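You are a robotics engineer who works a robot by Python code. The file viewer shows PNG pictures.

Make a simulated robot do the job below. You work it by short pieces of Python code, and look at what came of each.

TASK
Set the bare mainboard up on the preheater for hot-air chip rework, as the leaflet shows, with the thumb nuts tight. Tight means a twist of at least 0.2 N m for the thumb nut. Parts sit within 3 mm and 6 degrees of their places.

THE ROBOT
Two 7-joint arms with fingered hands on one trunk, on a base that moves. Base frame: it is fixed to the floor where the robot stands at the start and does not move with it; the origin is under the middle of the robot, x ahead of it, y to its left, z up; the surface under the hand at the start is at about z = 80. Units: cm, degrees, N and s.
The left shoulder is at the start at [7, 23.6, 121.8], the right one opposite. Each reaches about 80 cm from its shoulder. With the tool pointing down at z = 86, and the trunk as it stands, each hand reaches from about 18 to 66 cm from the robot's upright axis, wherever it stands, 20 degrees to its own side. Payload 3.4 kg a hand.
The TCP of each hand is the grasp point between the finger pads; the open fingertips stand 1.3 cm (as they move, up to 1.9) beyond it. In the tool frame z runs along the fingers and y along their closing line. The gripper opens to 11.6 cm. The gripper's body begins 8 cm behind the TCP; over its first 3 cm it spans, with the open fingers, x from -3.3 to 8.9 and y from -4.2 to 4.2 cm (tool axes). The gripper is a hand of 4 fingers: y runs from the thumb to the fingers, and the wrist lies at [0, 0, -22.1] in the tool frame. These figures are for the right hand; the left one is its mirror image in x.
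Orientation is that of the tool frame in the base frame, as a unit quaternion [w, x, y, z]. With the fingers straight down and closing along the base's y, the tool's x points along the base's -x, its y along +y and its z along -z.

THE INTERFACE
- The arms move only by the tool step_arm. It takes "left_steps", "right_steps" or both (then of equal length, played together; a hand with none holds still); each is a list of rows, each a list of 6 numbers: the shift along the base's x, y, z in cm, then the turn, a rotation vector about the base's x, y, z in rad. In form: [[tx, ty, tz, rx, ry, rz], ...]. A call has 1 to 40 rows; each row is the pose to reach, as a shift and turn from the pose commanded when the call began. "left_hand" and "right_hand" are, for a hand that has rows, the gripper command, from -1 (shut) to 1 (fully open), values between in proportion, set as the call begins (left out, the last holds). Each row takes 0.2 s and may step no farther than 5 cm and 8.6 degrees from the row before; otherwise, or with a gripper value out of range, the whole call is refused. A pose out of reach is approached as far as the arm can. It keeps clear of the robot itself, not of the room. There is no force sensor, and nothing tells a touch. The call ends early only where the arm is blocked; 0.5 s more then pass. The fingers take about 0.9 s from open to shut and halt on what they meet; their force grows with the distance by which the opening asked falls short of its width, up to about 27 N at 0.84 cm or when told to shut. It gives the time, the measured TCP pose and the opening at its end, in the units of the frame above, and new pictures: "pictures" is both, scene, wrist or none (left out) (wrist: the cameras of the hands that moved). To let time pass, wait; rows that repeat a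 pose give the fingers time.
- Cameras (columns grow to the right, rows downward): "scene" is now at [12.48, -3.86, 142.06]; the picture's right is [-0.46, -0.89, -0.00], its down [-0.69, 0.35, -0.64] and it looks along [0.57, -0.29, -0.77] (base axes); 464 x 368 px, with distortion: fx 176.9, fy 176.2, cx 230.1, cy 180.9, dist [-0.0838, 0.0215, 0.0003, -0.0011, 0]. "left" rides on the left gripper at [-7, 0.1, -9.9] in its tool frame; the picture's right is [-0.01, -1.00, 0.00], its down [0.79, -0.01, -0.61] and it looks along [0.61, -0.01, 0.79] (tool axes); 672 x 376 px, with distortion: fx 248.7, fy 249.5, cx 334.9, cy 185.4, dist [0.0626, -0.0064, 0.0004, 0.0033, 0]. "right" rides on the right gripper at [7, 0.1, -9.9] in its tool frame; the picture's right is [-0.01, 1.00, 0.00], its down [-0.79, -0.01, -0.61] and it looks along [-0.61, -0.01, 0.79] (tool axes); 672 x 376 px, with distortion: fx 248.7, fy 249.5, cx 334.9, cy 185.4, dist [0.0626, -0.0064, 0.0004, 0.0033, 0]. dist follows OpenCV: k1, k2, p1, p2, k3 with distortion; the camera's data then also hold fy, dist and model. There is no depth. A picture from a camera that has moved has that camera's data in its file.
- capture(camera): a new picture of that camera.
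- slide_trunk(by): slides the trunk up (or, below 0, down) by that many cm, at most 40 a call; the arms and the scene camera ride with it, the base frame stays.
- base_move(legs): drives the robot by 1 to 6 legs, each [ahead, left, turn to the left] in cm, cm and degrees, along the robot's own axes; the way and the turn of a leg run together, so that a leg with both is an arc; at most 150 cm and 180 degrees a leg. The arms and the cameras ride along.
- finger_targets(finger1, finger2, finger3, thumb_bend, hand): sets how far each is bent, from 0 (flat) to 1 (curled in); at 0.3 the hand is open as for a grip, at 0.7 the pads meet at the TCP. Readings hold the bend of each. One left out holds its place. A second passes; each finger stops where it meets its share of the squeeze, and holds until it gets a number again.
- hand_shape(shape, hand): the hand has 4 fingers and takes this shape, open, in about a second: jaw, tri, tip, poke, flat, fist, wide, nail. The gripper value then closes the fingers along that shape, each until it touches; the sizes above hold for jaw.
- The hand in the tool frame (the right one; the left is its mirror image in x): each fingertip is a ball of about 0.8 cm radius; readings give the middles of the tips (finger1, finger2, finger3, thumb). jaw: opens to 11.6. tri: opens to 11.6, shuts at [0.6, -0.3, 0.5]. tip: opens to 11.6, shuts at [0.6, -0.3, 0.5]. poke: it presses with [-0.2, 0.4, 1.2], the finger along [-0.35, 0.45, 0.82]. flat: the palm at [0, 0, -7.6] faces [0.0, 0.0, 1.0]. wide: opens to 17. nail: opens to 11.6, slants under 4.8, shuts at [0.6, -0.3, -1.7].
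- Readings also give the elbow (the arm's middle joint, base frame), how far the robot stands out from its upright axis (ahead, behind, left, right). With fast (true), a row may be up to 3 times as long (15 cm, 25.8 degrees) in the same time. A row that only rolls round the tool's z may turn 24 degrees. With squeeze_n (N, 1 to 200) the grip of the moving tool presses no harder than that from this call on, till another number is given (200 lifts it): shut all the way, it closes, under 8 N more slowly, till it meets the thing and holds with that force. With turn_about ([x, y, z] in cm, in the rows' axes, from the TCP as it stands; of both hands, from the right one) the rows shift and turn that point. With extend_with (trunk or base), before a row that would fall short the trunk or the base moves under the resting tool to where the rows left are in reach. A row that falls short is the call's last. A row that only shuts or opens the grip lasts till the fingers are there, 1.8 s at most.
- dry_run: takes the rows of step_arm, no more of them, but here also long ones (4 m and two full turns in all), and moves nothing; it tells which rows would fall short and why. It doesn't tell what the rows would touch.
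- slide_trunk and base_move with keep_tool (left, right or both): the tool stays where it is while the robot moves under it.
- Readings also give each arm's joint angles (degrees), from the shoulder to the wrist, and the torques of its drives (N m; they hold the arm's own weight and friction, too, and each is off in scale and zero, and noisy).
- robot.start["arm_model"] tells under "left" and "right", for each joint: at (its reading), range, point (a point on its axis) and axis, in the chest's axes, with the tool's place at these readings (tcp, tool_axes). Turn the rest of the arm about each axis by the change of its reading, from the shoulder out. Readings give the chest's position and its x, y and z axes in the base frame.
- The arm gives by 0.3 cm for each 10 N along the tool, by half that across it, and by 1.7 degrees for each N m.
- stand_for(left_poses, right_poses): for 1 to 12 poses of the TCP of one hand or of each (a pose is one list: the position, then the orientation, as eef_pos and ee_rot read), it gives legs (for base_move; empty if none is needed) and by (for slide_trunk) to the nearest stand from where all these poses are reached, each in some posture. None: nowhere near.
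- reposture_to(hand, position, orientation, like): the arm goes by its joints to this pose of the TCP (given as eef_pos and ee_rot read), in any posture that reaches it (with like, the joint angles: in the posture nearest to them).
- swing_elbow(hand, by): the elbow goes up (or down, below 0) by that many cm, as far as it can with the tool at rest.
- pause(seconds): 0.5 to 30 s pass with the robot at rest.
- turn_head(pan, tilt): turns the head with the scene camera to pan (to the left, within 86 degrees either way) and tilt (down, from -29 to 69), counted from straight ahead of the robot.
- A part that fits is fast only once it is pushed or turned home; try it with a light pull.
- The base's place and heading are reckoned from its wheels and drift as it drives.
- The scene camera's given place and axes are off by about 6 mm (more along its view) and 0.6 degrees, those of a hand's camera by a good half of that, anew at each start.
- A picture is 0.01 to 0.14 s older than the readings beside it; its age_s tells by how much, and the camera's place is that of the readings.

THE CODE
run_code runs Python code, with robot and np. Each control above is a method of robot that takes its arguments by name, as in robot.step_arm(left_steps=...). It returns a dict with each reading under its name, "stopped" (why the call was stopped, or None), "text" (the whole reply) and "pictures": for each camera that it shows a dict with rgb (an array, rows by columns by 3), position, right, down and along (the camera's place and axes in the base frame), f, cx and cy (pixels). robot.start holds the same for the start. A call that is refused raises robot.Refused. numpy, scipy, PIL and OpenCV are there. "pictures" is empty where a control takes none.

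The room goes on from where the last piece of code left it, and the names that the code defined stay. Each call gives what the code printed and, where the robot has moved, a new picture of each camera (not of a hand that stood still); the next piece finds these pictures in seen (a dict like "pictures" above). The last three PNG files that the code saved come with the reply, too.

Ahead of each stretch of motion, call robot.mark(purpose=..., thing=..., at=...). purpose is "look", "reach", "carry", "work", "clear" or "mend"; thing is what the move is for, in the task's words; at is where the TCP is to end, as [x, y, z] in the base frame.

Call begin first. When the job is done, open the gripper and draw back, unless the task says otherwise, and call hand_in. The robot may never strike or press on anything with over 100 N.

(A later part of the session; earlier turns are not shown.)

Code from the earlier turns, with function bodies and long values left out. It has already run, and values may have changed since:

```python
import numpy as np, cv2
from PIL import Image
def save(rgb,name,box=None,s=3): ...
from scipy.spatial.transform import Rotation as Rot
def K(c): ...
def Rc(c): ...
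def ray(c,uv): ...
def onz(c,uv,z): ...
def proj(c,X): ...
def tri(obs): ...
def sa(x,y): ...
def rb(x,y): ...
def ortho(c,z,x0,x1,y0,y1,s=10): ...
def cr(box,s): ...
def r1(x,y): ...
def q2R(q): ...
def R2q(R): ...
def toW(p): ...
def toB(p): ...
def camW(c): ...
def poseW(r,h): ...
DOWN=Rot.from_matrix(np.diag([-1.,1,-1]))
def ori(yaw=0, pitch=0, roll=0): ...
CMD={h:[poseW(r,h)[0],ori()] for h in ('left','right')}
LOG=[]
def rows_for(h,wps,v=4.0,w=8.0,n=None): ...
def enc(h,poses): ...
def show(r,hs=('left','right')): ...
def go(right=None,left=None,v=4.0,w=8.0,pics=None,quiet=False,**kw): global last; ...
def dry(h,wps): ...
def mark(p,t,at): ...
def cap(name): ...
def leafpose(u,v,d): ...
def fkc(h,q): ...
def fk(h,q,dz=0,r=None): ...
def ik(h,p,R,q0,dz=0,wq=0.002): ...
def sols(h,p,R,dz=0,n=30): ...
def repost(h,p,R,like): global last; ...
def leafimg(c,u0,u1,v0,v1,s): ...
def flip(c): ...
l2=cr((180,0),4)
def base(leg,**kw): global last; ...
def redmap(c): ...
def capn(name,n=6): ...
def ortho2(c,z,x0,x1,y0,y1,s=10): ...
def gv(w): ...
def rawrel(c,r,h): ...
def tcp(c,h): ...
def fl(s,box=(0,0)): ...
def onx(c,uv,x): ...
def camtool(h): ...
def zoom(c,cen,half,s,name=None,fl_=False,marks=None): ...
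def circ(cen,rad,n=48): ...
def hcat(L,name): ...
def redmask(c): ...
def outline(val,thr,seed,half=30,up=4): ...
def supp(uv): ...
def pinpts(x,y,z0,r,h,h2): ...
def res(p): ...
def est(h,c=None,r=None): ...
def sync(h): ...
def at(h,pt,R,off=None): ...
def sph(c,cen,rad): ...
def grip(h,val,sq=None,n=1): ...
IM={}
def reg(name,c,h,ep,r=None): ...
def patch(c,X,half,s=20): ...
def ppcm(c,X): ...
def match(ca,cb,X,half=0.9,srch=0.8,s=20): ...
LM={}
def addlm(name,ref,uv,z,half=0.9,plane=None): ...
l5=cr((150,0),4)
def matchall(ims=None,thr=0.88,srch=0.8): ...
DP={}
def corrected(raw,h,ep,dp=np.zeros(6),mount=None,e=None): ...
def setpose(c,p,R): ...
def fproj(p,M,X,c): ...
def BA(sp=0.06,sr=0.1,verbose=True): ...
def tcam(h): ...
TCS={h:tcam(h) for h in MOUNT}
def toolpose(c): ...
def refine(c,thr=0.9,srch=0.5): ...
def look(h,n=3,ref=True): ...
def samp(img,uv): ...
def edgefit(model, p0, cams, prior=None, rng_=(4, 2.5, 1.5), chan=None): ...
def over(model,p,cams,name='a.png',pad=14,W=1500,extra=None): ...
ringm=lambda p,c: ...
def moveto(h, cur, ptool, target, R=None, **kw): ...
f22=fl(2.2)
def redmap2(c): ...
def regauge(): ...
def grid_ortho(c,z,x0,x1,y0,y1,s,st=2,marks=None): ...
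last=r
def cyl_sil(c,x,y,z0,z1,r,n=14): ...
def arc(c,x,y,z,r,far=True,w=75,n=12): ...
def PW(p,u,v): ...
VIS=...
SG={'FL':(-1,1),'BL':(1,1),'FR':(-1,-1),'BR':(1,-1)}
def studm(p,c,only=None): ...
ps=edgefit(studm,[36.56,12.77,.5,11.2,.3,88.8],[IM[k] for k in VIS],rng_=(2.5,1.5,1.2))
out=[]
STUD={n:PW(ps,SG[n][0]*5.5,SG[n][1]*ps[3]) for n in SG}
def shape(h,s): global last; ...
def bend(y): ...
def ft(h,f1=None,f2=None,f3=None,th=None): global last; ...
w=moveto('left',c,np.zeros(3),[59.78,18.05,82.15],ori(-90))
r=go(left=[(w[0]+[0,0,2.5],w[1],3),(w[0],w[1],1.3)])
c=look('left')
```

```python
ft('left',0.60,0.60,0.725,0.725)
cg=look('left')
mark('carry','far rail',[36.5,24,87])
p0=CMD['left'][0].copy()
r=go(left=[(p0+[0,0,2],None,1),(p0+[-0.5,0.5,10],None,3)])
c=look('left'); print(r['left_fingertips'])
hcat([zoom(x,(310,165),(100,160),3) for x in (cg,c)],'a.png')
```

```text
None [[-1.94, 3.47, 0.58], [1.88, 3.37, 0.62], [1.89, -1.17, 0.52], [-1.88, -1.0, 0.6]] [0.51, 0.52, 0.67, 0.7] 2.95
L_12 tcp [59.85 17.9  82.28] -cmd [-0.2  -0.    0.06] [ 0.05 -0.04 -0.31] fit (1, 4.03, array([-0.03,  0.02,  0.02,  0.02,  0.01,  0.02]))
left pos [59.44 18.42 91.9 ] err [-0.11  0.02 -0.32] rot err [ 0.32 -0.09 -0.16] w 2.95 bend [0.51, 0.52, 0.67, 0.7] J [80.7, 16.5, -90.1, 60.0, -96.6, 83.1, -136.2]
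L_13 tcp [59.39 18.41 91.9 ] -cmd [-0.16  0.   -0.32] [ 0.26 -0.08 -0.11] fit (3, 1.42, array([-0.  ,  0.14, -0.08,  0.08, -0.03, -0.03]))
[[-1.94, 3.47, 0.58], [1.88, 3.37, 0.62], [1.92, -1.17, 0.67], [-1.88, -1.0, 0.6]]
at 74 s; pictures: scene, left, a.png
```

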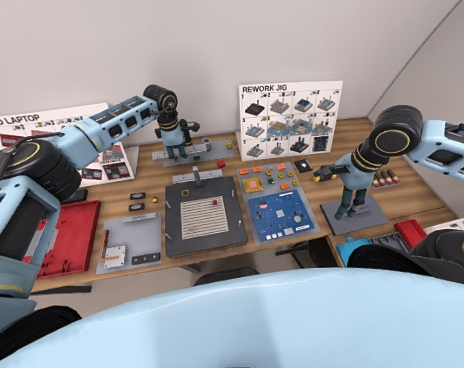

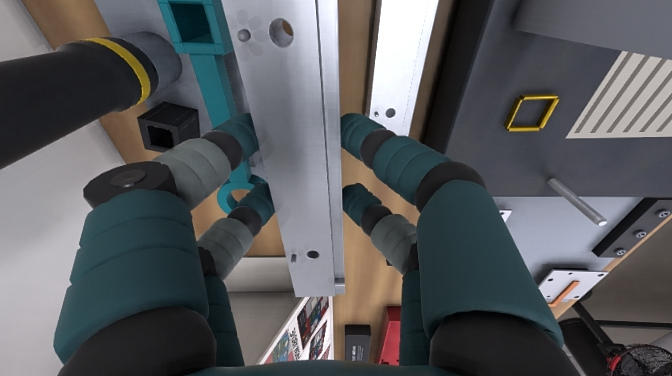

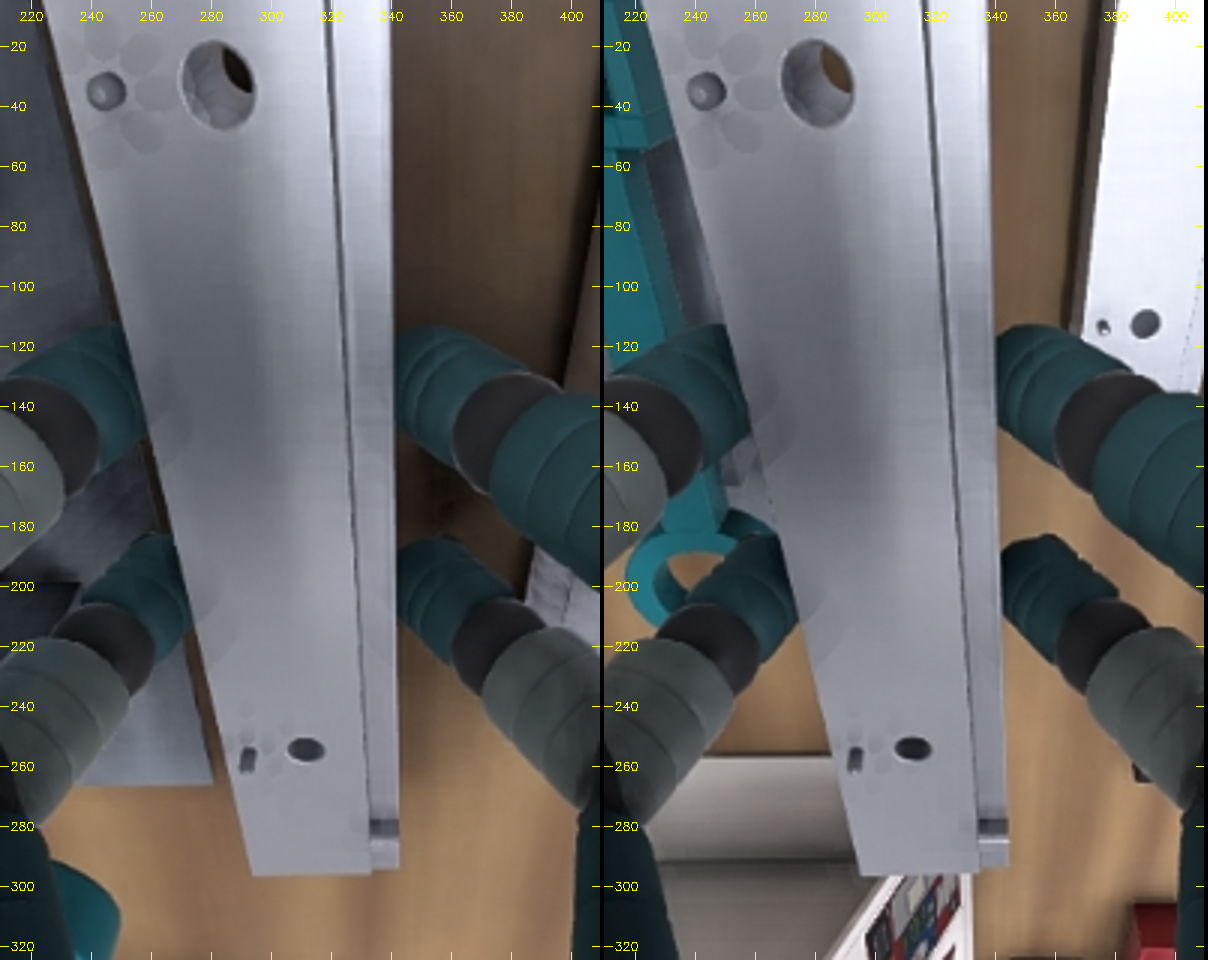

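```python
def drop(*names):
    for n in names: LM[n]['act']=False
def unobs(name,*ims):
    for k in ims: LM[name]['obs'].pop(k,None)
drop('railfL','railfR')
for k in ('L_12','L_13'):
    for l in LM.values(): l['obs'].pop(k,None)
    setpose(IM[k],*corrected(IM[k]['raw'],'left',2)); refine(IM[k]); print(IM[k]['fit'])
def line(a,b,n=12): return np.linspace(np.array(a,float),np.array(b,float),n)
def xf(p,L,R0=None):
    R=Rot.from_rotvec(np.radians(p[3:6])); R=R if R0 is None else R*R0
    return [R.apply(l)+p[:3] for l in L]
# rail frame: origin between the holes on the top, x away from the camera, y to the ledge side (sg=+1) or the back (sg=-1)
def railL(d,sg):
    back,step,led,dz,rh=d
    L=[circ([-5.5,0,0],rh,24),circ([5.5,0,0],rh,24),line([-6.5,-sg*back,0],[9.5,-sg*back,0],40),line([-6.5,sg*led,-dz],[7.5,sg*led,-dz],40),line([10,-sg*(back-.2),0],[10,sg*(step-.2),0],10),line([-6.5,sg*step,0],[7.5,sg*step,0],30)]
    return L
c11=IM['L_11']; R90=Rot.from_euler('z',90,degrees=True)
m=lambda p,c: xf(np.r_[p[:3],0,0,p[3]],railL([p[4],p[5],p[6],.25,p[7]],1),R90)
q=edgefit(m,[60.78,18.05,82.4,0,1.6,1.1,1.8,.375],[c11,IM['L_10']],prior=[1,1,.05,9,1,1,1,1]); RD=[q[4],q[5],q[6],.25,q[7]]
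def intool(c):
    d=dict(c); t=TCS[c['h']]; d.update({k:t[k] for k in ('position','right','down','along')}); return d
pt,Rt=toolpose(c11); Rr=Rt.inv()*Rot.from_euler('z',90+q[3],degrees=True); pr=Rt.inv().apply(q[:3]-pt); print(pr)
ct=intool(c); hs=np.array([onz(ct,u,pr[2])[0] for u in ((281,32),(312.5,254))]); print(hs,np.linalg.norm(hs[1]-hs[0]))
R0r=Rot.from_euler('z',np.arctan2(*(hs[1]-hs[0])[1::-1]))*Rot.from_euler('x',180,degrees=True)
mr=lambda p,c: xf(p,railL(RD,1),R0r)
pp=edgefit(mr,np.r_[hs.mean(0),0,0,0],[ct],prior=[1,1,.3,3,3,9])
hcat([zoom(x,(310,160),(95,155),3,marks=[(proj(x,L),(0,255,0),'l') for L in mm]) for x,mm in ((c11,m(q,c11)),(ct,mr(pp,ct)))],'a.png')
```

```text
(1, 4.03, array([-0.03,  0.02,  0.02,  0.02,  0.01,  0.02]))
(3, 1.42, array([-0.  ,  0.14, -0.08,  0.08, -0.03, -0.03]))
edgefit [60.83 18.04 82.4  -0.15  1.6   1.17  1.83  0.36] rms 0.36
[ 0.07  0.96 -0.21]
[[-5.63  1.52 -0.21]
 [ 5.34  1.06 -0.21]] 10.984675377860057
edgefit [-0.08  1.34 -0.06  0.68  0.84 -0.27] rms 0.33
at 74 s; pictures: a.png
```

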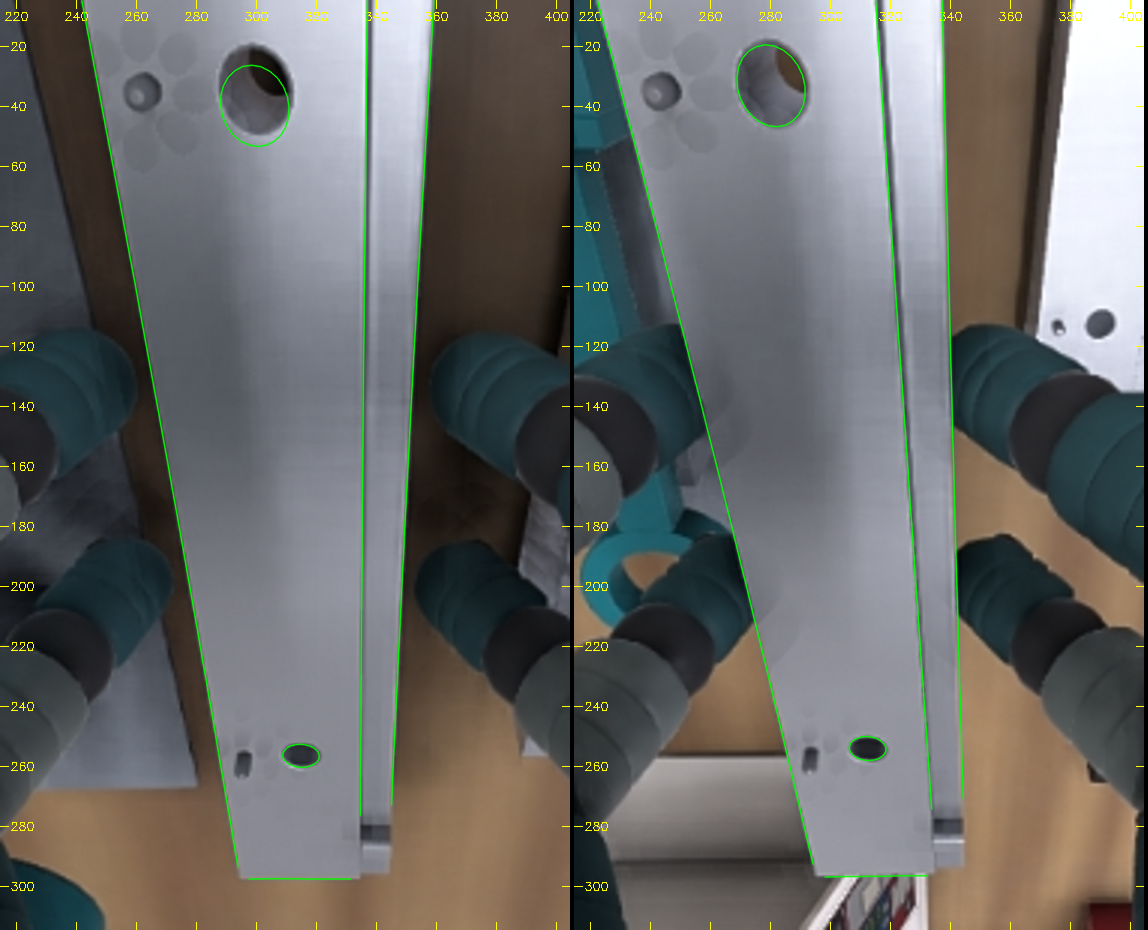

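```python
f16=fl(1.6)
LM['railfL']['obs']['L_11']=np.array([315.0,256.6]); LM['railfR']['obs']['L_11']=np.array([300.3,34.6])
for k in ('L_11','L_12','L_13'): LM['railnL']['obs'].pop(k,None)
old=set(LM)
addlm('scr1','L_9',f16(85,452),81.3,.9); addlm('scr2','L_9',f16(119,407),81.3,.9); addlm('scr3','L_9',f16(147,369),81.3,.9)
addlm('lmFR','L_9',f16(48,488),80.15,1,plane='mat'); addlm('lmBL','L_9',f16(411,254),80.15,1,plane='mat')
addlm('hs1','L_9',f16(173,318),81.2,.7); addlm('hs2','L_9',f16(249,305),81.2,.7)
addlm('tring','L_9',f16(744,519),85.6,2.3); addlm('collar','L5',l5(1043,703),83.6,1.3)
addlm('fLend','L5',l5(864,362),82.4,.8,plane='rail'); addlm('nLend','L5',l5(612,432),82.4,.8,plane='rail')
addlm('sock2','L_10',f22(283,547),84.75,1.4); addlm('sleeve2','L_10',f22(1073,757),85.7,1.2)
addlm('yb','L2',l2(613,390),81.6,.8)
new=[n for n in LM if n not in old]
for n in new: print(n,LM[n]['X'],end=';')
drop('sock','sleeve')
for n in ('sock','sleeve','ringB','ringF'): LM[n]['obs']={}
for n in ('railfL','railfR'): LM[n]['act']=True
keep={n:LM[n]['obs'].get('L_11') for n in ('railfL','railfR')}
matchall([k for k in IM if k not in ('L_12','L_13')],srch=0.6)
for n in keep: print(n,keep[n],LM[n]['obs'].get('L_11'))
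drop('railfL','railfR','fLend'); 
for n in keep: LM[n]['obs'].setdefault('L_11',keep[n])
matchall(['L_12','L_13'],srch=0.6)
BA(); regauge()
for k in ('L_9','L_10','L_11','L_12','L_13'):
    print(k,[(n,(proj(IM[k],l['X'])[0]-l['obs'][k]).round(1).tolist()) for n,l in LM.items() if k in l['obs'] and len(l['obs'])>1])
```

```text
scr1 [26.36 30.21 81.3 ];scr2 [26.42 33.25 81.3 ];scr3 [26.45 36.21 81.3 ];lmFR [24.53 28.38 80.15];lmBL [42.64 49.78 80.15];hs1 [25.55 40.96 81.2 ];hs2 [30.83 42.37 81.2 ];tring [66.45 25.46 85.6 ];collar [72.45 20.84 83.6 ];fLend [62.42 28.08 82.4 ];nLend [56.6  23.64 82.4 ];sock2 [46.39 18.34 84.75];sleeve2 [66.51 13.26 85.7 ];yb [47.6  30.99 81.6 ];railfL [315.  256.6] [315.7 256.1]
railfR [300.3  34.6] None
it 26 cost 188 n 781 med px 0.1 >1.5px 2 of 291
mount [ 0.01  0.18 -0.11  0.06  0.07  0.48  0.24  0.2   0.5   0.05 -0.03 -0.  ] 
   sd [0.03 0.1  0.12 0.07 0.05 0.04 0.03 0.1  0.12 0.06 0.05 0.05]
{0: array([ 0.03,  0.04,  0.01, -0.01,  0.  ,  0.15]), 1: array([ 0.02,  0.03,  0.  ,  0.  , -0.  ,  0.04])}
{'board': np.float64(81.84), 'grid': np.float64(84.69), 'mat': np.float64(80.39), 'nut': np.float64(81.84), 'rail': np.float64(82.64)} [0.15 0.15 0.15 0.15 0.15]
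R0 21 [ 0.    0.    0.04 -0.01 -0.05  0.01]
R1 22 [ 0.01  0.04 -0.06 -0.1   0.04  0.03]
L1 19 [-0.   -0.05  0.01 -0.09  0.01 -0.02]
L2 32 [-0.01  0.01  0.06 -0.05  0.01 -0.02]
R4 14 [-0.05 -0.05  0.05 -0.01 -0.    0.  ]
L4 37 [-0.04  0.05 -0.    0.1   0.07  0.07]
L5 19 [-0.02  0.    0.04 -0.04  0.04  0.09]
R8 6 [-0.04  0.01 -0.03 -0.04  0.05  0.08]
R9 6 [ 0.03  0.02  0.01  0.02 -0.03 -0.03]
Rb 9 [ 0.03  0.06 -0.07 -0.01  0.03  0.  ]
Rc1 12 [-0.01 -0.11  0.03 -0.02 -0.01 -0.08]
Ra 5 [-0.05 -0.08  0.05  0.01 -0.01  0.05]
R_1 6 [ 0.04 -0.04 -0.02 -0.06  0.01 -0.  ]
R_2 6 [-0.04  0.01 -0.01 -0.02  0.01 -0.12]
R_3 16 [ 0.1   0.    0.03  0.04 -0.07  0.04]
R_4 3 [ 0.    0.03  0.02  0.07 -0.01 -0.  ]
R_5 2 [-0.01 -0.03 -0.03 -0.09 -0.    0.02]
L_6 18 [ 0.03 -0.02 -0.08  0.01 -0.08 -0.1 ]
L_7 2 [ 0.02  0.   -0.01  0.01 -0.04  0.  ]
R_8 10 [ 0.05  0.08 -0.01  0.1  -0.04 -0.01]
L_9 8 [-0.02  0.05  0.04  0.07  0.03 -0.01]
L_10 8 [-0.05 -0.05  0.02 -0.03  0.03  0.07]
L_11 3 [ 0.06  0.04  0.02  0.01 -0.02 -0.01]
L_12 1 [-0.01  0.01 -0.01 -0.    0.01  0.01]
L_13 6 [-0.    0.02 -0.1  -0.04 -0.05 -0.07]
gauge -0.2365306288178175 {'right': array([0.01, 0.04, 0.07, 0.06, 0.07, 0.48]), 'left': array([ 0.24,  0.05,  0.68,  0.05, -0.03, -0.  ])}
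L_9 [('railfL', [-0.0, -0.0]), ('bmBL', [-0.1, -0.1]), ('brk', [0.1, -0.0]), ('hs1', [0.0, 0.0]), ('hs2', [-0.1, -0.0]), ('fLend', [0.1, 0.1]), ('nLend', [-0.0, 0.2]), ('yb', [-0.0, -0.0])]
L_10 [('gBL', [-0.0, -0.1]), ('railfL', [0.1, -0.0]), ('railfR', [0.1, -0.0]), ('hs1', [-0.0, 0.0]), ('fLend', [0.1, -0.0]), ('nLend', [-0.1, 0.0]), ('sock2', [0.1, -0.1]), ('sleeve2', [-0.1, 0.0])]
L_11 [('railfL', [-0.0, 0.1]), ('railfR', [-0.0, -0.0]), ('fLend', [-0.0, -0.1])]
L_12 [('collar', [0.0, 0.0])]
L_13 [('gBL', [-0.1, 0.1]), ('railnL', [-0.0, -0.1]), ('hs1', [-0.0, -0.1]), ('hs2', [0.1, -0.0]), ('sock2', [-0.1, 0.1]), ('sleeve2', [0.1, -0.1])]
at 74 s; pictures: none, as the robot has not moved
```

```python
VIS.update({'L_10':['BL'],'L_13':['BL']})
ps=edgefit(studm,ps,[IM[k] for k in VIS],rng_=(1.5,1.2)); STUD={n:PW(ps,SG[n][0]*5.5,SG[n][1]*ps[3]) for n in SG}; print(STUD)
q=edgefit(m,[60.78,18.05,82.4,0,1.6,1.1,1.8,.375],[c11,IM['L_10']],prior=[1,1,.05,9,1,1,1,1],rng_=(2.5,1.5,1.2)); RD=[q[4],q[5],q[6],.25,q[7]]
def railfit(c,uvs,z=-0.1,sg=1,name='a.png',p0=None):
    ct=intool(c); hs=np.array([onz(ct,u,z)[0] for u in uvs]); print(hs,np.linalg.norm(hs[1]-hs[0]))
    R0r=Rot.from_euler('z',np.arctan2(*(hs[1]-hs[0])[1::-1]))*Rot.from_euler('x',180,degrees=True)
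    mr=lambda p,c: xf(p,railL(RD,sg)+[arc2(sg)][:0],R0r)
    pp=edgefit(mr,np.r_[hs.mean(0),0,0,0],[ct],prior=[1,1,.3,2,2,9],rng_=(2.5,1.5,1.2))
    Rr=Rot.from_rotvec(np.radians(pp[3:]))*R0r
    ex=[(proj(ct,Rr.apply(circ([-5.5,0,-2.4],RD[4]))+pp[:3]),(0,255,255),'l')]
    hcat([zoom(ct,(320,160),(105,155),3,marks=[(proj(ct,L),(0,255,0),'l') for L in mr(pp,ct)]),zoom(ct,uvs[0],(32,32),14,marks=[(proj(ct,L),(0,255,0),'l') for L in mr(pp,ct)]+ex)],name)
    return pp[:3],Rr
def arc2(s): return None
def placeR(h,cur,obj,target,Rtarget):
    # obj: (p,R) in the tool frame -> command that puts it at target
    return moveto(h,cur,obj[0],target,Rtarget*obj[1].inv())
rail=railfit(c,((281,32),(312.5,254)))
RZ=lambda a: Rot.from_euler('z',a,degrees=True)
TL=np.r_[(STUD['FL']+STUD['BL'])/2,0]; RL=RZ(180+ps[2])
w=placeR('left',c,rail,TL+[0,0,94.0],RL); print(w[0],(w[1]*DOWN.inv()).as_euler('zyx',degrees=True))
wp=[([54,24,94],ori(-65)),([45,27,94],ori(-25)),w]
dry('left',wp)
r=go(left=wp,v=3)
c=look('left'); save(flip(c),'b.png',None,2)
```

```text
edgefit [36.58 12.7   0.37 11.19  0.3  88.97] rms 0.25
{'FL': array([31.  , 23.85]), 'BL': array([42.  , 23.92]), 'FR': array([31.15,  1.47]), 'BR': array([42.15,  1.54])}
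edgefit [60.83 18.   82.39 -0.2   1.6   1.13  1.81  0.37] rms 0.25
[[-5.5   1.51 -0.1 ]
 [ 5.55  1.04 -0.1 ]] 11.065150077170848
edgefit [ 0.03  1.29 -0.07 -0.45  0.57 -0.21] rms 0.26
[36.64 22.73 94.29] [-2.1  -0.69 -0.58]
every row is in reach
left fingertips at the last pose, as now bent (base frame): [[62.5, 8.6, 93.5], [58.8, 9.2, 93.5], [57.9, 4.7, 93.5], [61.7, 4.2, 93.4]]
left pos [36.67 22.63 93.99] err [ 0.03 -0.1  -0.3 ] rot err [ 0.16 -0.03 -0.05] w 2.95 bend [0.51, 0.52, 0.67, 0.7] J [75.2, 51.8, -87.9, 130.0, -103.9, 88.0, -13.8]
L_14 tcp [36.79 22.55 94.02] -cmd [ 0.15 -0.18 -0.28] [ 0.33 -0.12 -0.07] fit (3, 0.19, array([ 0.  ,  0.04, -0.03,  0.06, -0.02, -0.04]))
at 77 s; pictures: scene, left, a.png, b.png
```

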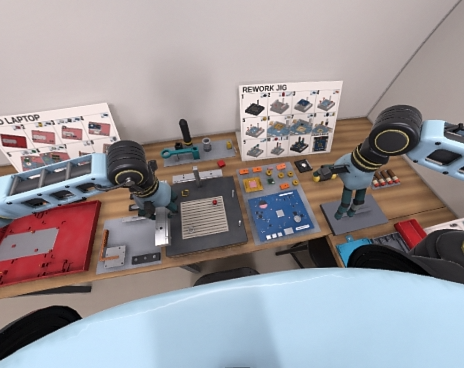

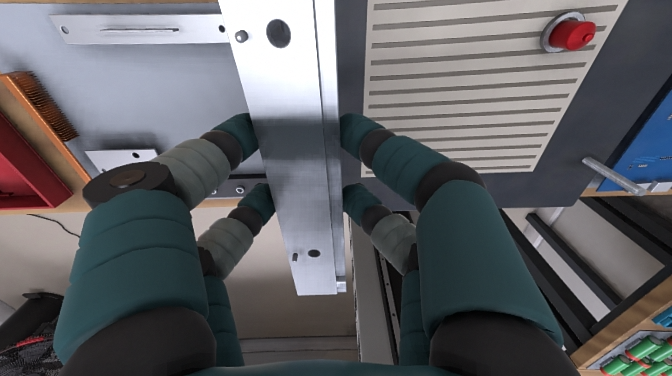

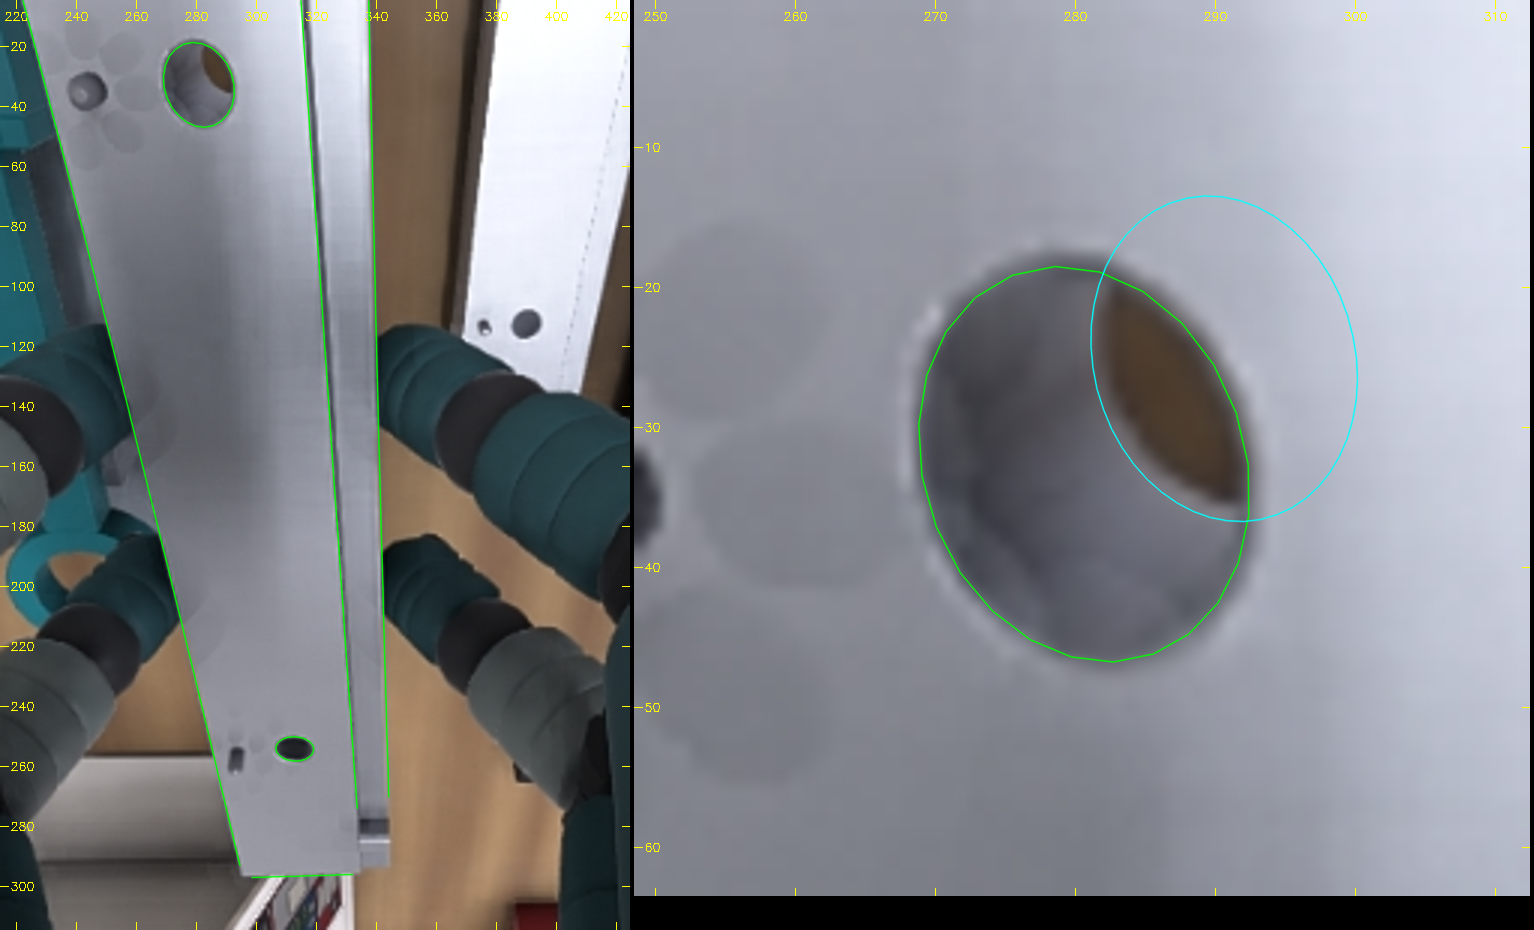

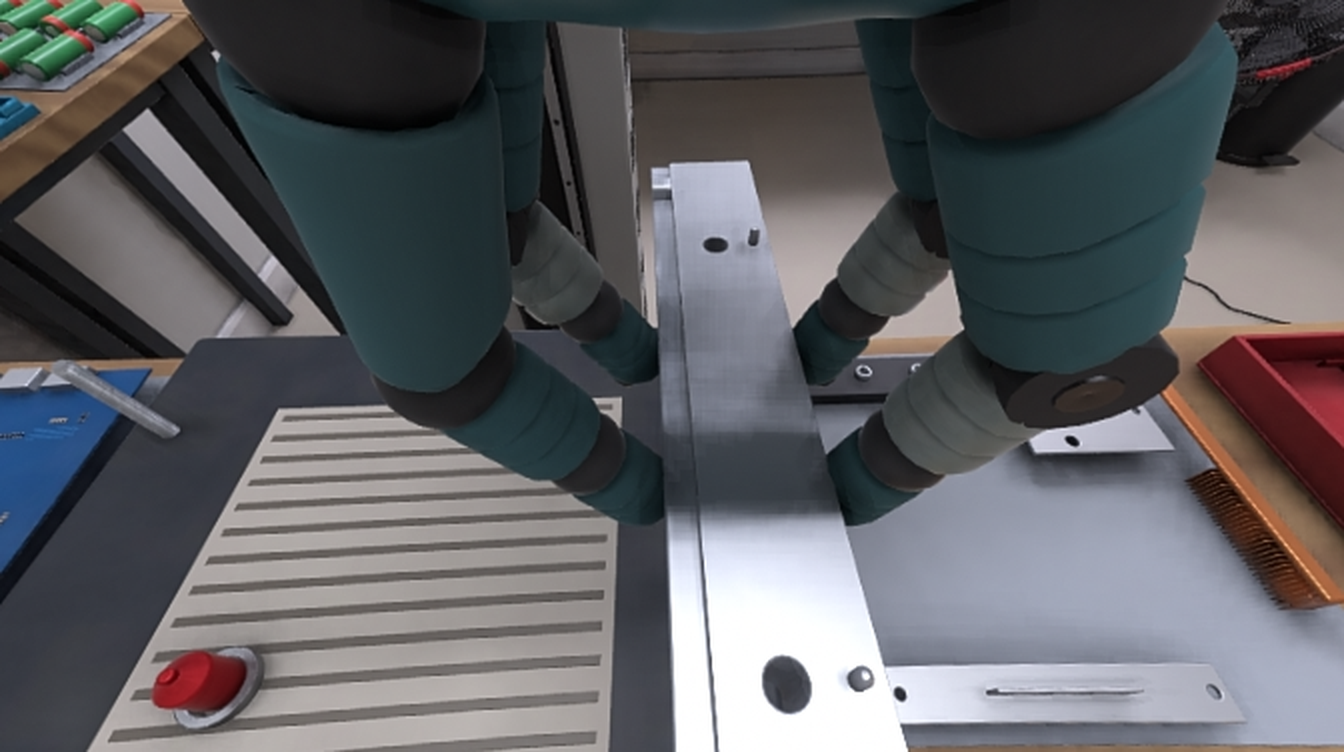

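```python
for i in range(13):
    for sd,v in (('L',7.0),('R',-7.0)):
        X=np.r_[PW(ps,i-6.0,v),84.44]; ref='Rc1' if i>=8 else 'R_3'
        if i==7 or i==6: ref='L_14' if sd=='R' else 'L5'
        if i<6 or i>=8 or True: addlm('g%s%d'%(sd,i),ref,proj(IM[ref],X)[0],84.44,0.42,plane='grid')
addlm('brk2','L_14',fl(2)(1213,692),81.2,.6)
new=[n for n in LM if not LM[n]['obs'] and LM[n]['act'] and n[0] in 'gb']
def matchsome(names,ims=None,thr=.9,srch=.4):
    for n in names:
        l=LM[n]; ca=IM[l['ref']]; X=onz(ca,l['uv'],l['X'][2])[0]; l['obs'][l['ref']]=l['uv']
        for k in (ims or IM):
            if k==l['ref'] or (ppcm(IM[k],X)[1]<5 and l['half']<.5): continue
            mm=match(ca,IM[k],X,l['half'],srch)
            if mm and mm[1]>thr: l['obs'][k]=mm[0]
matchsome(new); print([(n,len(LM[n]['obs'])) for n in new])
BA(verbose=False); regauge()
ps=edgefit(studm,ps,[IM[k] for k in VIS],rng_=(1.5,1.2)); STUD={n:PW(ps,SG[n][0]*5.5,SG[n][1]*ps[3]) for n in SG}; print(STUD)
print(len([1 for l in LM.values() if c['name'] in l['obs']]),DP[c['name']])
rail=railfit(c,((279,33),(314.3,253.5)))
TL=np.r_[(STUD['FL']+STUD['BL'])/2,0]; RL=RZ(180+ps[2])
def railstate(c,rail,names):
    p,R=toolpose(c); Rr=R*rail[1]; o=p+R.apply(rail[0])
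    for n,u in zip(names,(-5.5,5.5)):
        X=o+Rr.apply([u,0,-2.4]); print(n,'hole bottom - stud',X[:2]-STUD[n],'z',round(X[2],2))
    print('tilt',Rr.apply([0,0,1])[:2]*57.3)
railstate(c,rail,('BL','FL'))
r=go(left=[placeR('left',c,rail,TL+[0,0,88.97+2.4+.35],RL)+[1.2]])
c=look('left'); rail=railfit(c,((279,33),(314.3,253.5))); railstate(c,rail,('BL','FL'))
```

```text
[('gL0', 2), ('gR0', 5), ('gL1', 4), ('gR1', 5), ('gL2', 4), ('gR2', 5), ('gL3', 4), ('gR3', 5), ('gL4', 4), ('gR4', 3), ('gL5', 4), ('gR5', 2), ('gL6', 7), ('gR6', 7), ('gL7', 9), ('gR7', 7), ('gL8', 9), ('gR8', 7), ('gL9', 10), ('gR9', 5), ('gL10', 10), ('gR10', 4), ('gL11', 10), ('gR11', 5), ('gL12', 10), ('gR12', 4), ('brk2', 4)]
it 4 cost 225 n 1129 med px 0.1 >1.5px 3 of 449
gauge -0.23316904524331505 {'right': array([0.01, 0.06, 0.07, 0.11, 0.06, 0.48]), 'left': array([ 0.22,  0.03,  0.7 ,  0.02, -0.02,  0.01])}
edgefit [36.59 12.69  0.35 11.19  0.3  88.98] rms 0.24
{'FL': array([31.02, 23.85]), 'BL': array([42.02, 23.91]), 'FR': array([31.16,  1.46]), 'BR': array([42.16,  1.53])}
22 [ 0.01  0.07 -0.01  0.   -0.04 -0.01]
[[-5.48  1.58 -0.1 ]
 [ 5.47  0.95 -0.1 ]] 10.976148195932097
edgefit [ 0.04  1.31 -0.01 -0.37  0.09  0.  ] rms 0.29
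BL hole bottom - stud [0.32 0.08] z 91.7
FL hole bottom - stud [ 0.32 -0.07] z 91.56
tilt [-0.76 -0.07]
left pos [36.34 22.77 91.9 ] err [ 0.01  0.04 -0.08] rot err [-0.17  0.1  -0.05] w 2.95 bend [0.51, 0.52, 0.67, 0.7] J [72.8, 52.0, -89.6, 129.0, -106.3, 85.7, -15.3]
L_15 tcp [36.49 22.7  91.92] -cmd [ 0.16 -0.03 -0.06] [-0.09 -0.01  0.05] fit (20, 0.1, array([-0.07, -0.03, -0.03,  0.02,  0.04,  0.02]))
[[-5.48  1.58 -0.1 ]
 [ 5.47  0.95 -0.1 ]] 10.976148195932097
edgefit [ 0.04  1.31 -0.   -0.43  0.07 -0.01] rms 0.28
BL hole bottom - stud [-0.01  0.13] z 89.5
FL hole bottom - stud [-0.01  0.11] z 89.52
tilt [0.12 0.3 ]
at 78 s; pictures: scene, left, a.png
```

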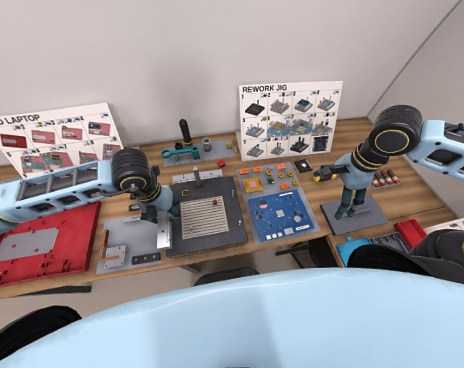

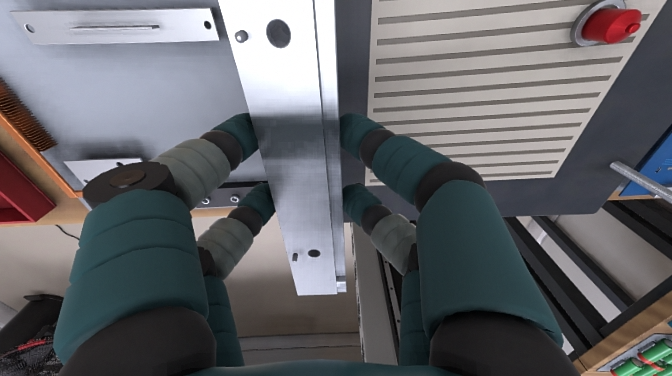

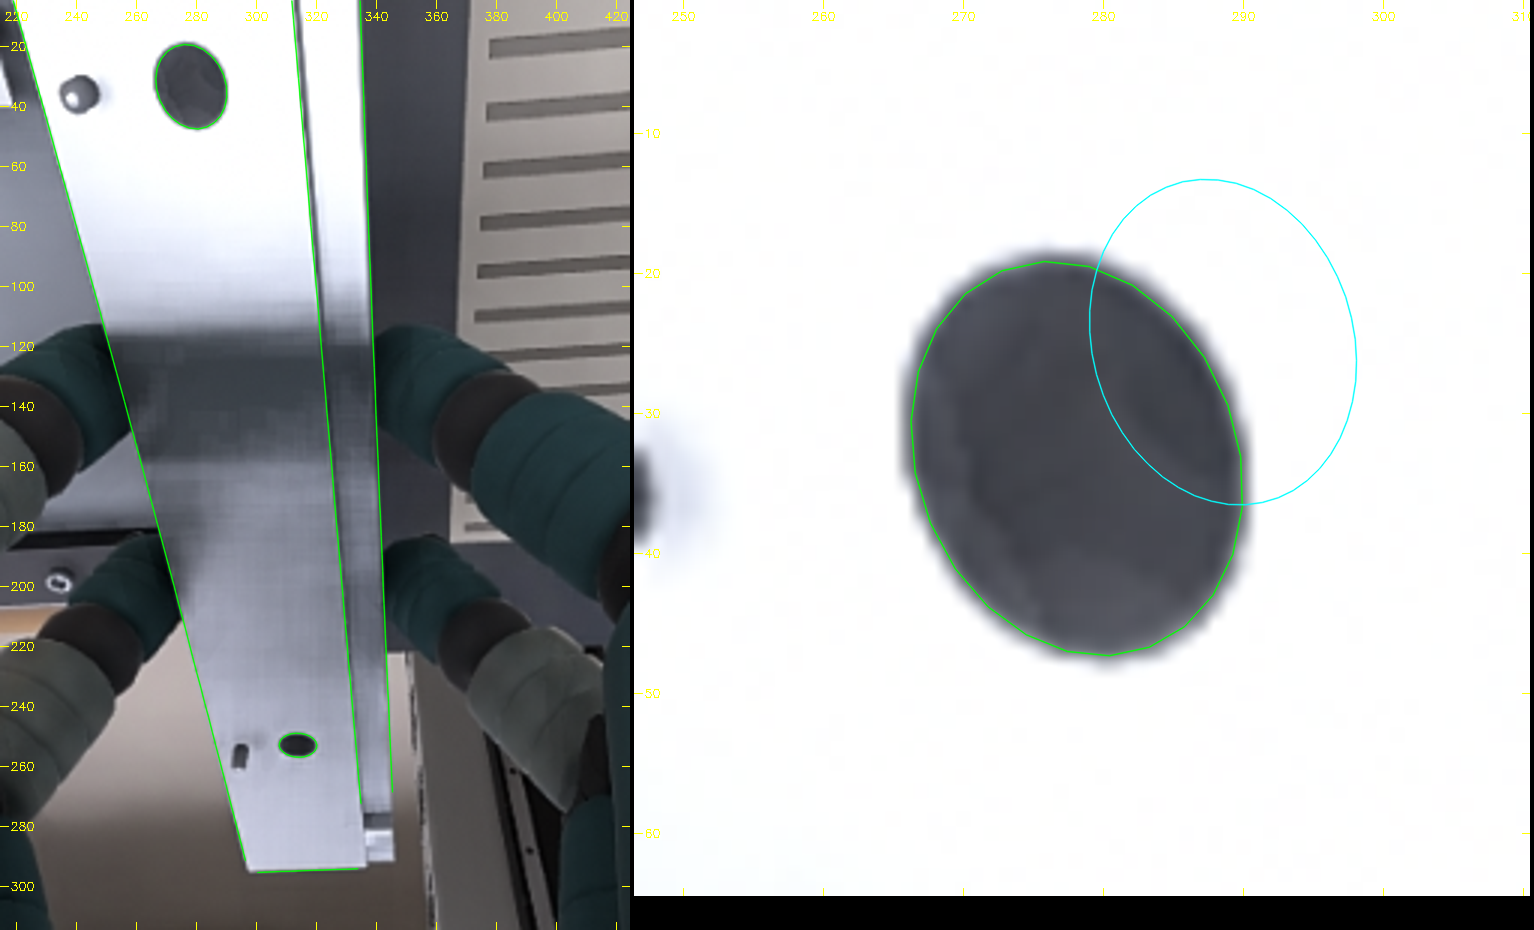

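```python
w=placeR('left',c,rail,TL+[0,0,88.2+2.4],RL)
r=go(left=[(w[0]+[0,0,1.0],w[1]),(w[0],w[1],0.35)])
c=look('left'); rail2=railfit(c,((279,33),(314.3,253.5))); railstate(c,rail2,('BL','FL')); print(r['left_joint torques'],LOG[-2][0]['left_joint torques'])
```

```text
left pos [36.26 22.64 90.67] err [-0.08  0.04  0.  ] rot err [-0.01  0.13  0.06] w 2.95 bend [0.51, 0.52, 0.67, 0.7] J [72.7, 51.1, -92.1, 128.0, -108.1, 84.2, -14.8]
L_16 tcp [36.4  22.61 90.63] -cmd [ 0.06  0.01 -0.04] [ 0.05 -0.02  0.15] fit (17, 0.09, array([ 0.03, -0.02, -0.06,  0.02, -0.03, -0.02]))
[[-5.48  1.58 -0.1 ]
 [ 5.47  0.95 -0.1 ]] 10.976148195932097
edgefit [ 0.04  1.31 -0.01 -0.22  0.04 -0.05] rms 0.28
BL hole bottom - stud [-0.09  0.05] z 88.23
FL hole bottom - stud [-0.09  0.02] z 88.22
tilt [-0.03  0.07]
[8.91, 1.01, 5.57, 2.53, -0.07, -0.02, 0.25] [8.86, 1.07, 5.57, 3.04, -0.07, -0.01, 0.25]
at 79 s; pictures: scene, left, a.png
```

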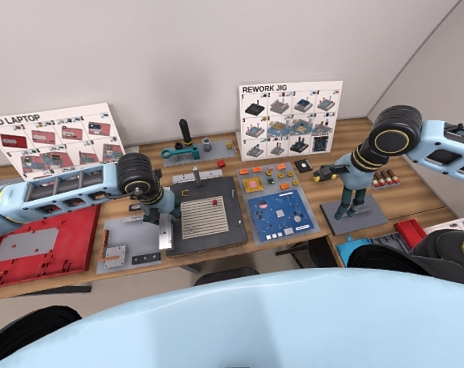

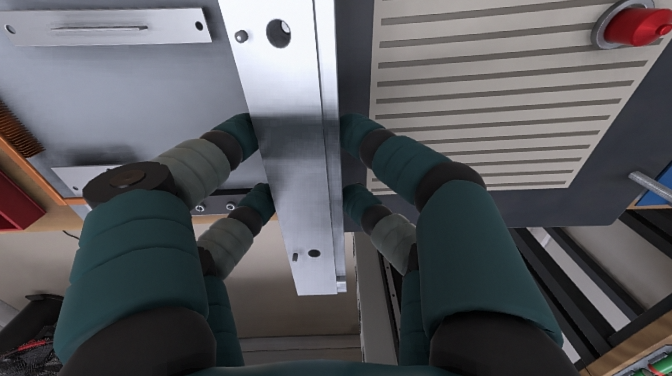

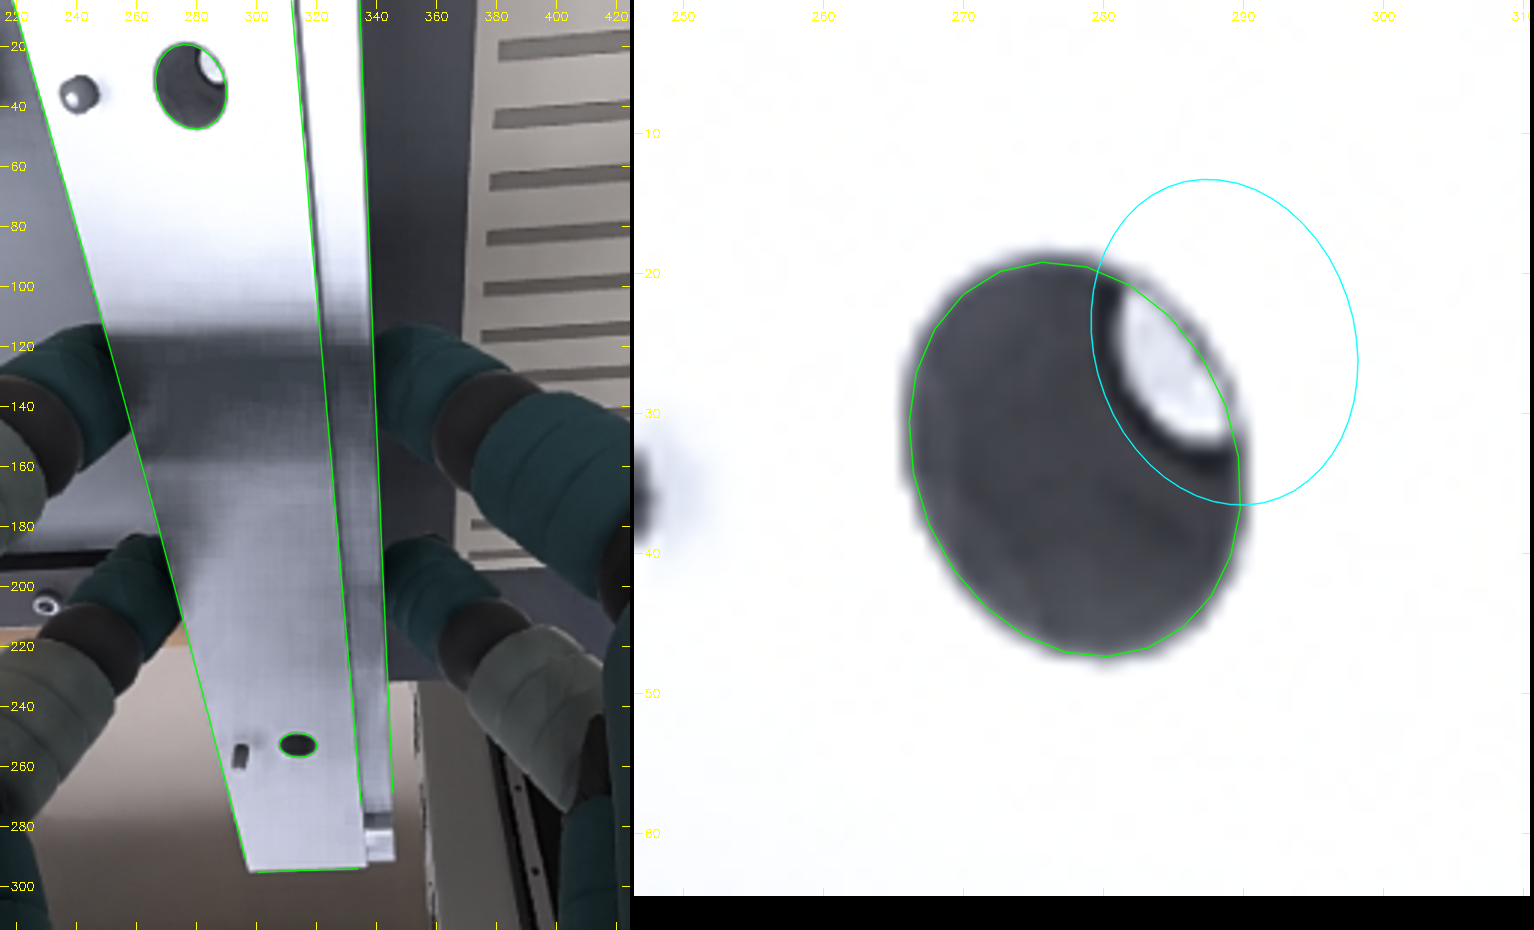

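```python
w=placeR('left',c,rail2,TL+[0,0,84.40+2.4],RL)
r=go(left=[(w[0],w[1],0.7)])
c=look('left'); rail2=railfit(c,((279,33),(314.3,253.5))); railstate(c,rail2,('BL','FL')); print(r['left_joint torques'])
```

```text
left pos [36.41 22.69 86.75] err [-0.01  0.13 -0.09] rot err [ 0.03  0.23 -0.24] w 2.95 bend [0.51, 0.52, 0.67, 0.7] J [68.8, 49.8, -95.1, 124.6, -113.5, 80.4, -15.9]
L_17 tcp [36.38 22.61 86.82] -cmd [-0.04  0.05 -0.02] [ 0.06  0.17 -0.21] fit (10, 0.09, array([-0.  ,  0.04, -0.08,  0.1 , -0.03, -0.05]))
[[-5.48  1.58 -0.1 ]
 [ 5.47  0.95 -0.1 ]] 10.976148195932097
edgefit [ 0.03  1.31 -0.03 -0.85  0.26 -0.12] rms 0.27
BL hole bottom - stud [-0.11  0.04] z 84.41
FL hole bottom - stud [-0.11  0.09] z 84.48
tilt [ 0.37 -0.65]
[7.78, 0.49, 4.25, 2.62, -0.09, -0.07, 0.24]
at 80 s; pictures: scene, left, a.png
```

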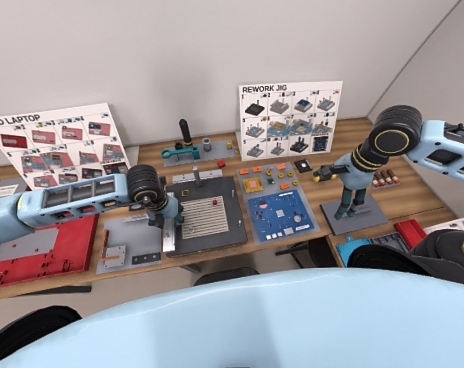

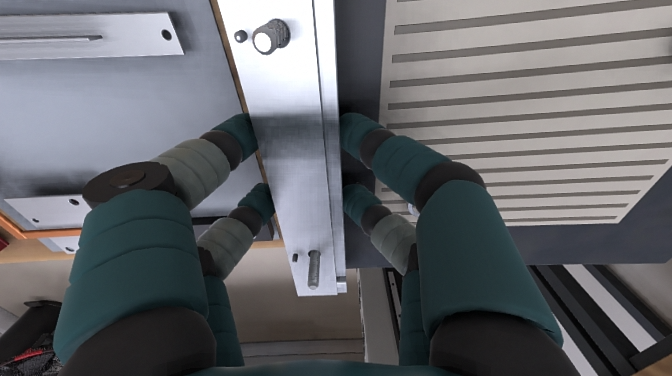

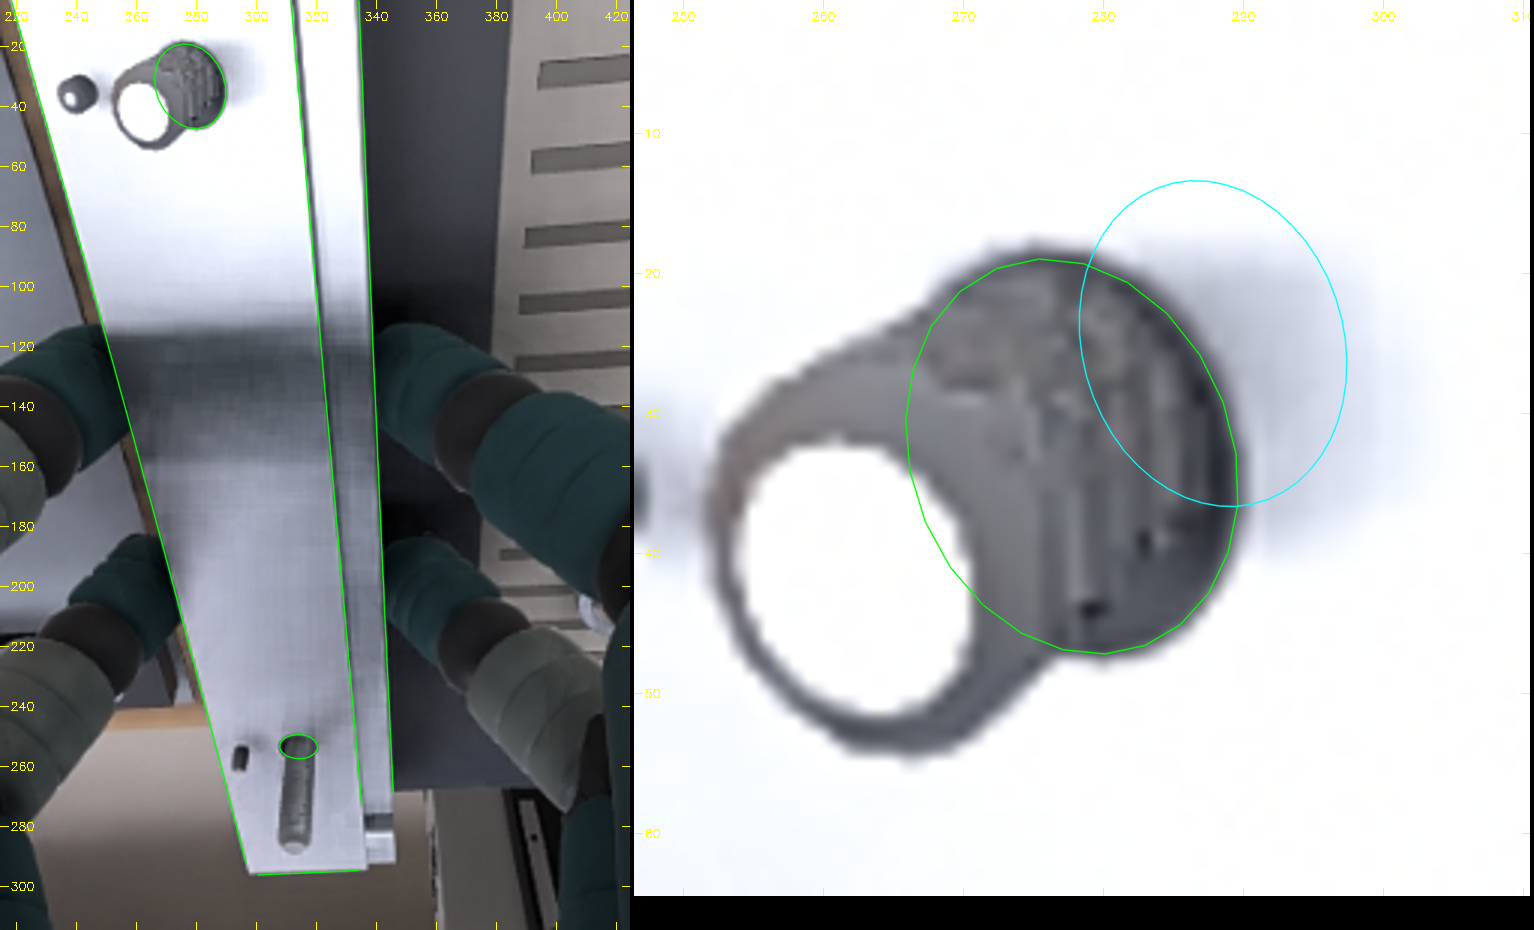

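```python
mark('clear','left rail',[36.4,22.6,94])
grip('left',gv(7.5))
p0=CMD['left'][0].copy()
r=go(left=[(p0+[0,0,5],None,2.5)])
mark('reach','near rail',[57.9,13.6,82.1])
wp=[([44,24,97],ori(30)),([54,20,97],ori(70)),([58.1,13.6,91],ori(89.5))]
dry('left',wp+[([58.1,13.6,82],ori(89.5))])
r=go(left=wp,v=3.5,left_hand=gv(10.2))
c=look('left'); print(r['left_fingertips']); save(flip(c),'a.png',None,2.2)
```

```text
left pos [36.15 22.64 86.64] err [-0.27  0.08 -0.2 ] rot err [ 0.03  0.23 -0.24] w 7.58 bend [0.44, 0.44, 0.44, 0.44] J [68.6, 49.7, -95.2, 124.4, -113.7, 80.2, -15.9]
[[-1.83, 4.56, 0.51], [1.9, 4.61, 0.47], [1.94, -4.64, 0.54], [-1.87, -4.5, 0.42]]
left pos [36.22 22.69 91.69] err [-0.21  0.13 -0.15] rot err [ 0.04  0.11 -0.24] w 7.57 bend [0.44, 0.44, 0.44, 0.44] J [73.1, 51.7, -90.5, 128.8, -106.7, 85.6, -15.5]
every row is in reach
left fingertips at the last pose, as now bent (base frame): [[75.5, -4.2, 81.3], [74.9, -8.0, 81.3], [83.9, -9.5, 81.3], [84.6, -5.8, 81.3]]
left pos [58.09 13.67 90.83] err [-0.01  0.07 -0.17] rot err [ 0.07  0.09 -0.06] w 10.17 bend [0.35, 0.35, 0.35, 0.35] J [77.0, 10.3, -85.3, 58.1, -102.1, 85.1, 47.4]
L_18 tcp [58.11 13.67 90.98] -cmd [ 0.01  0.07 -0.02] [0.14 0.13 0.05] fit (14, 0.17, array([-0.01, -0.01, -0.03,  0.03,  0.03,  0.02]))
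[[-1.85, 5.92, 0.52], [1.85, 5.84, 0.55], [1.87, -5.89, 0.53], [-1.88, -5.86, 0.52]]
at 86 s; pictures: scene, left, a.png
```

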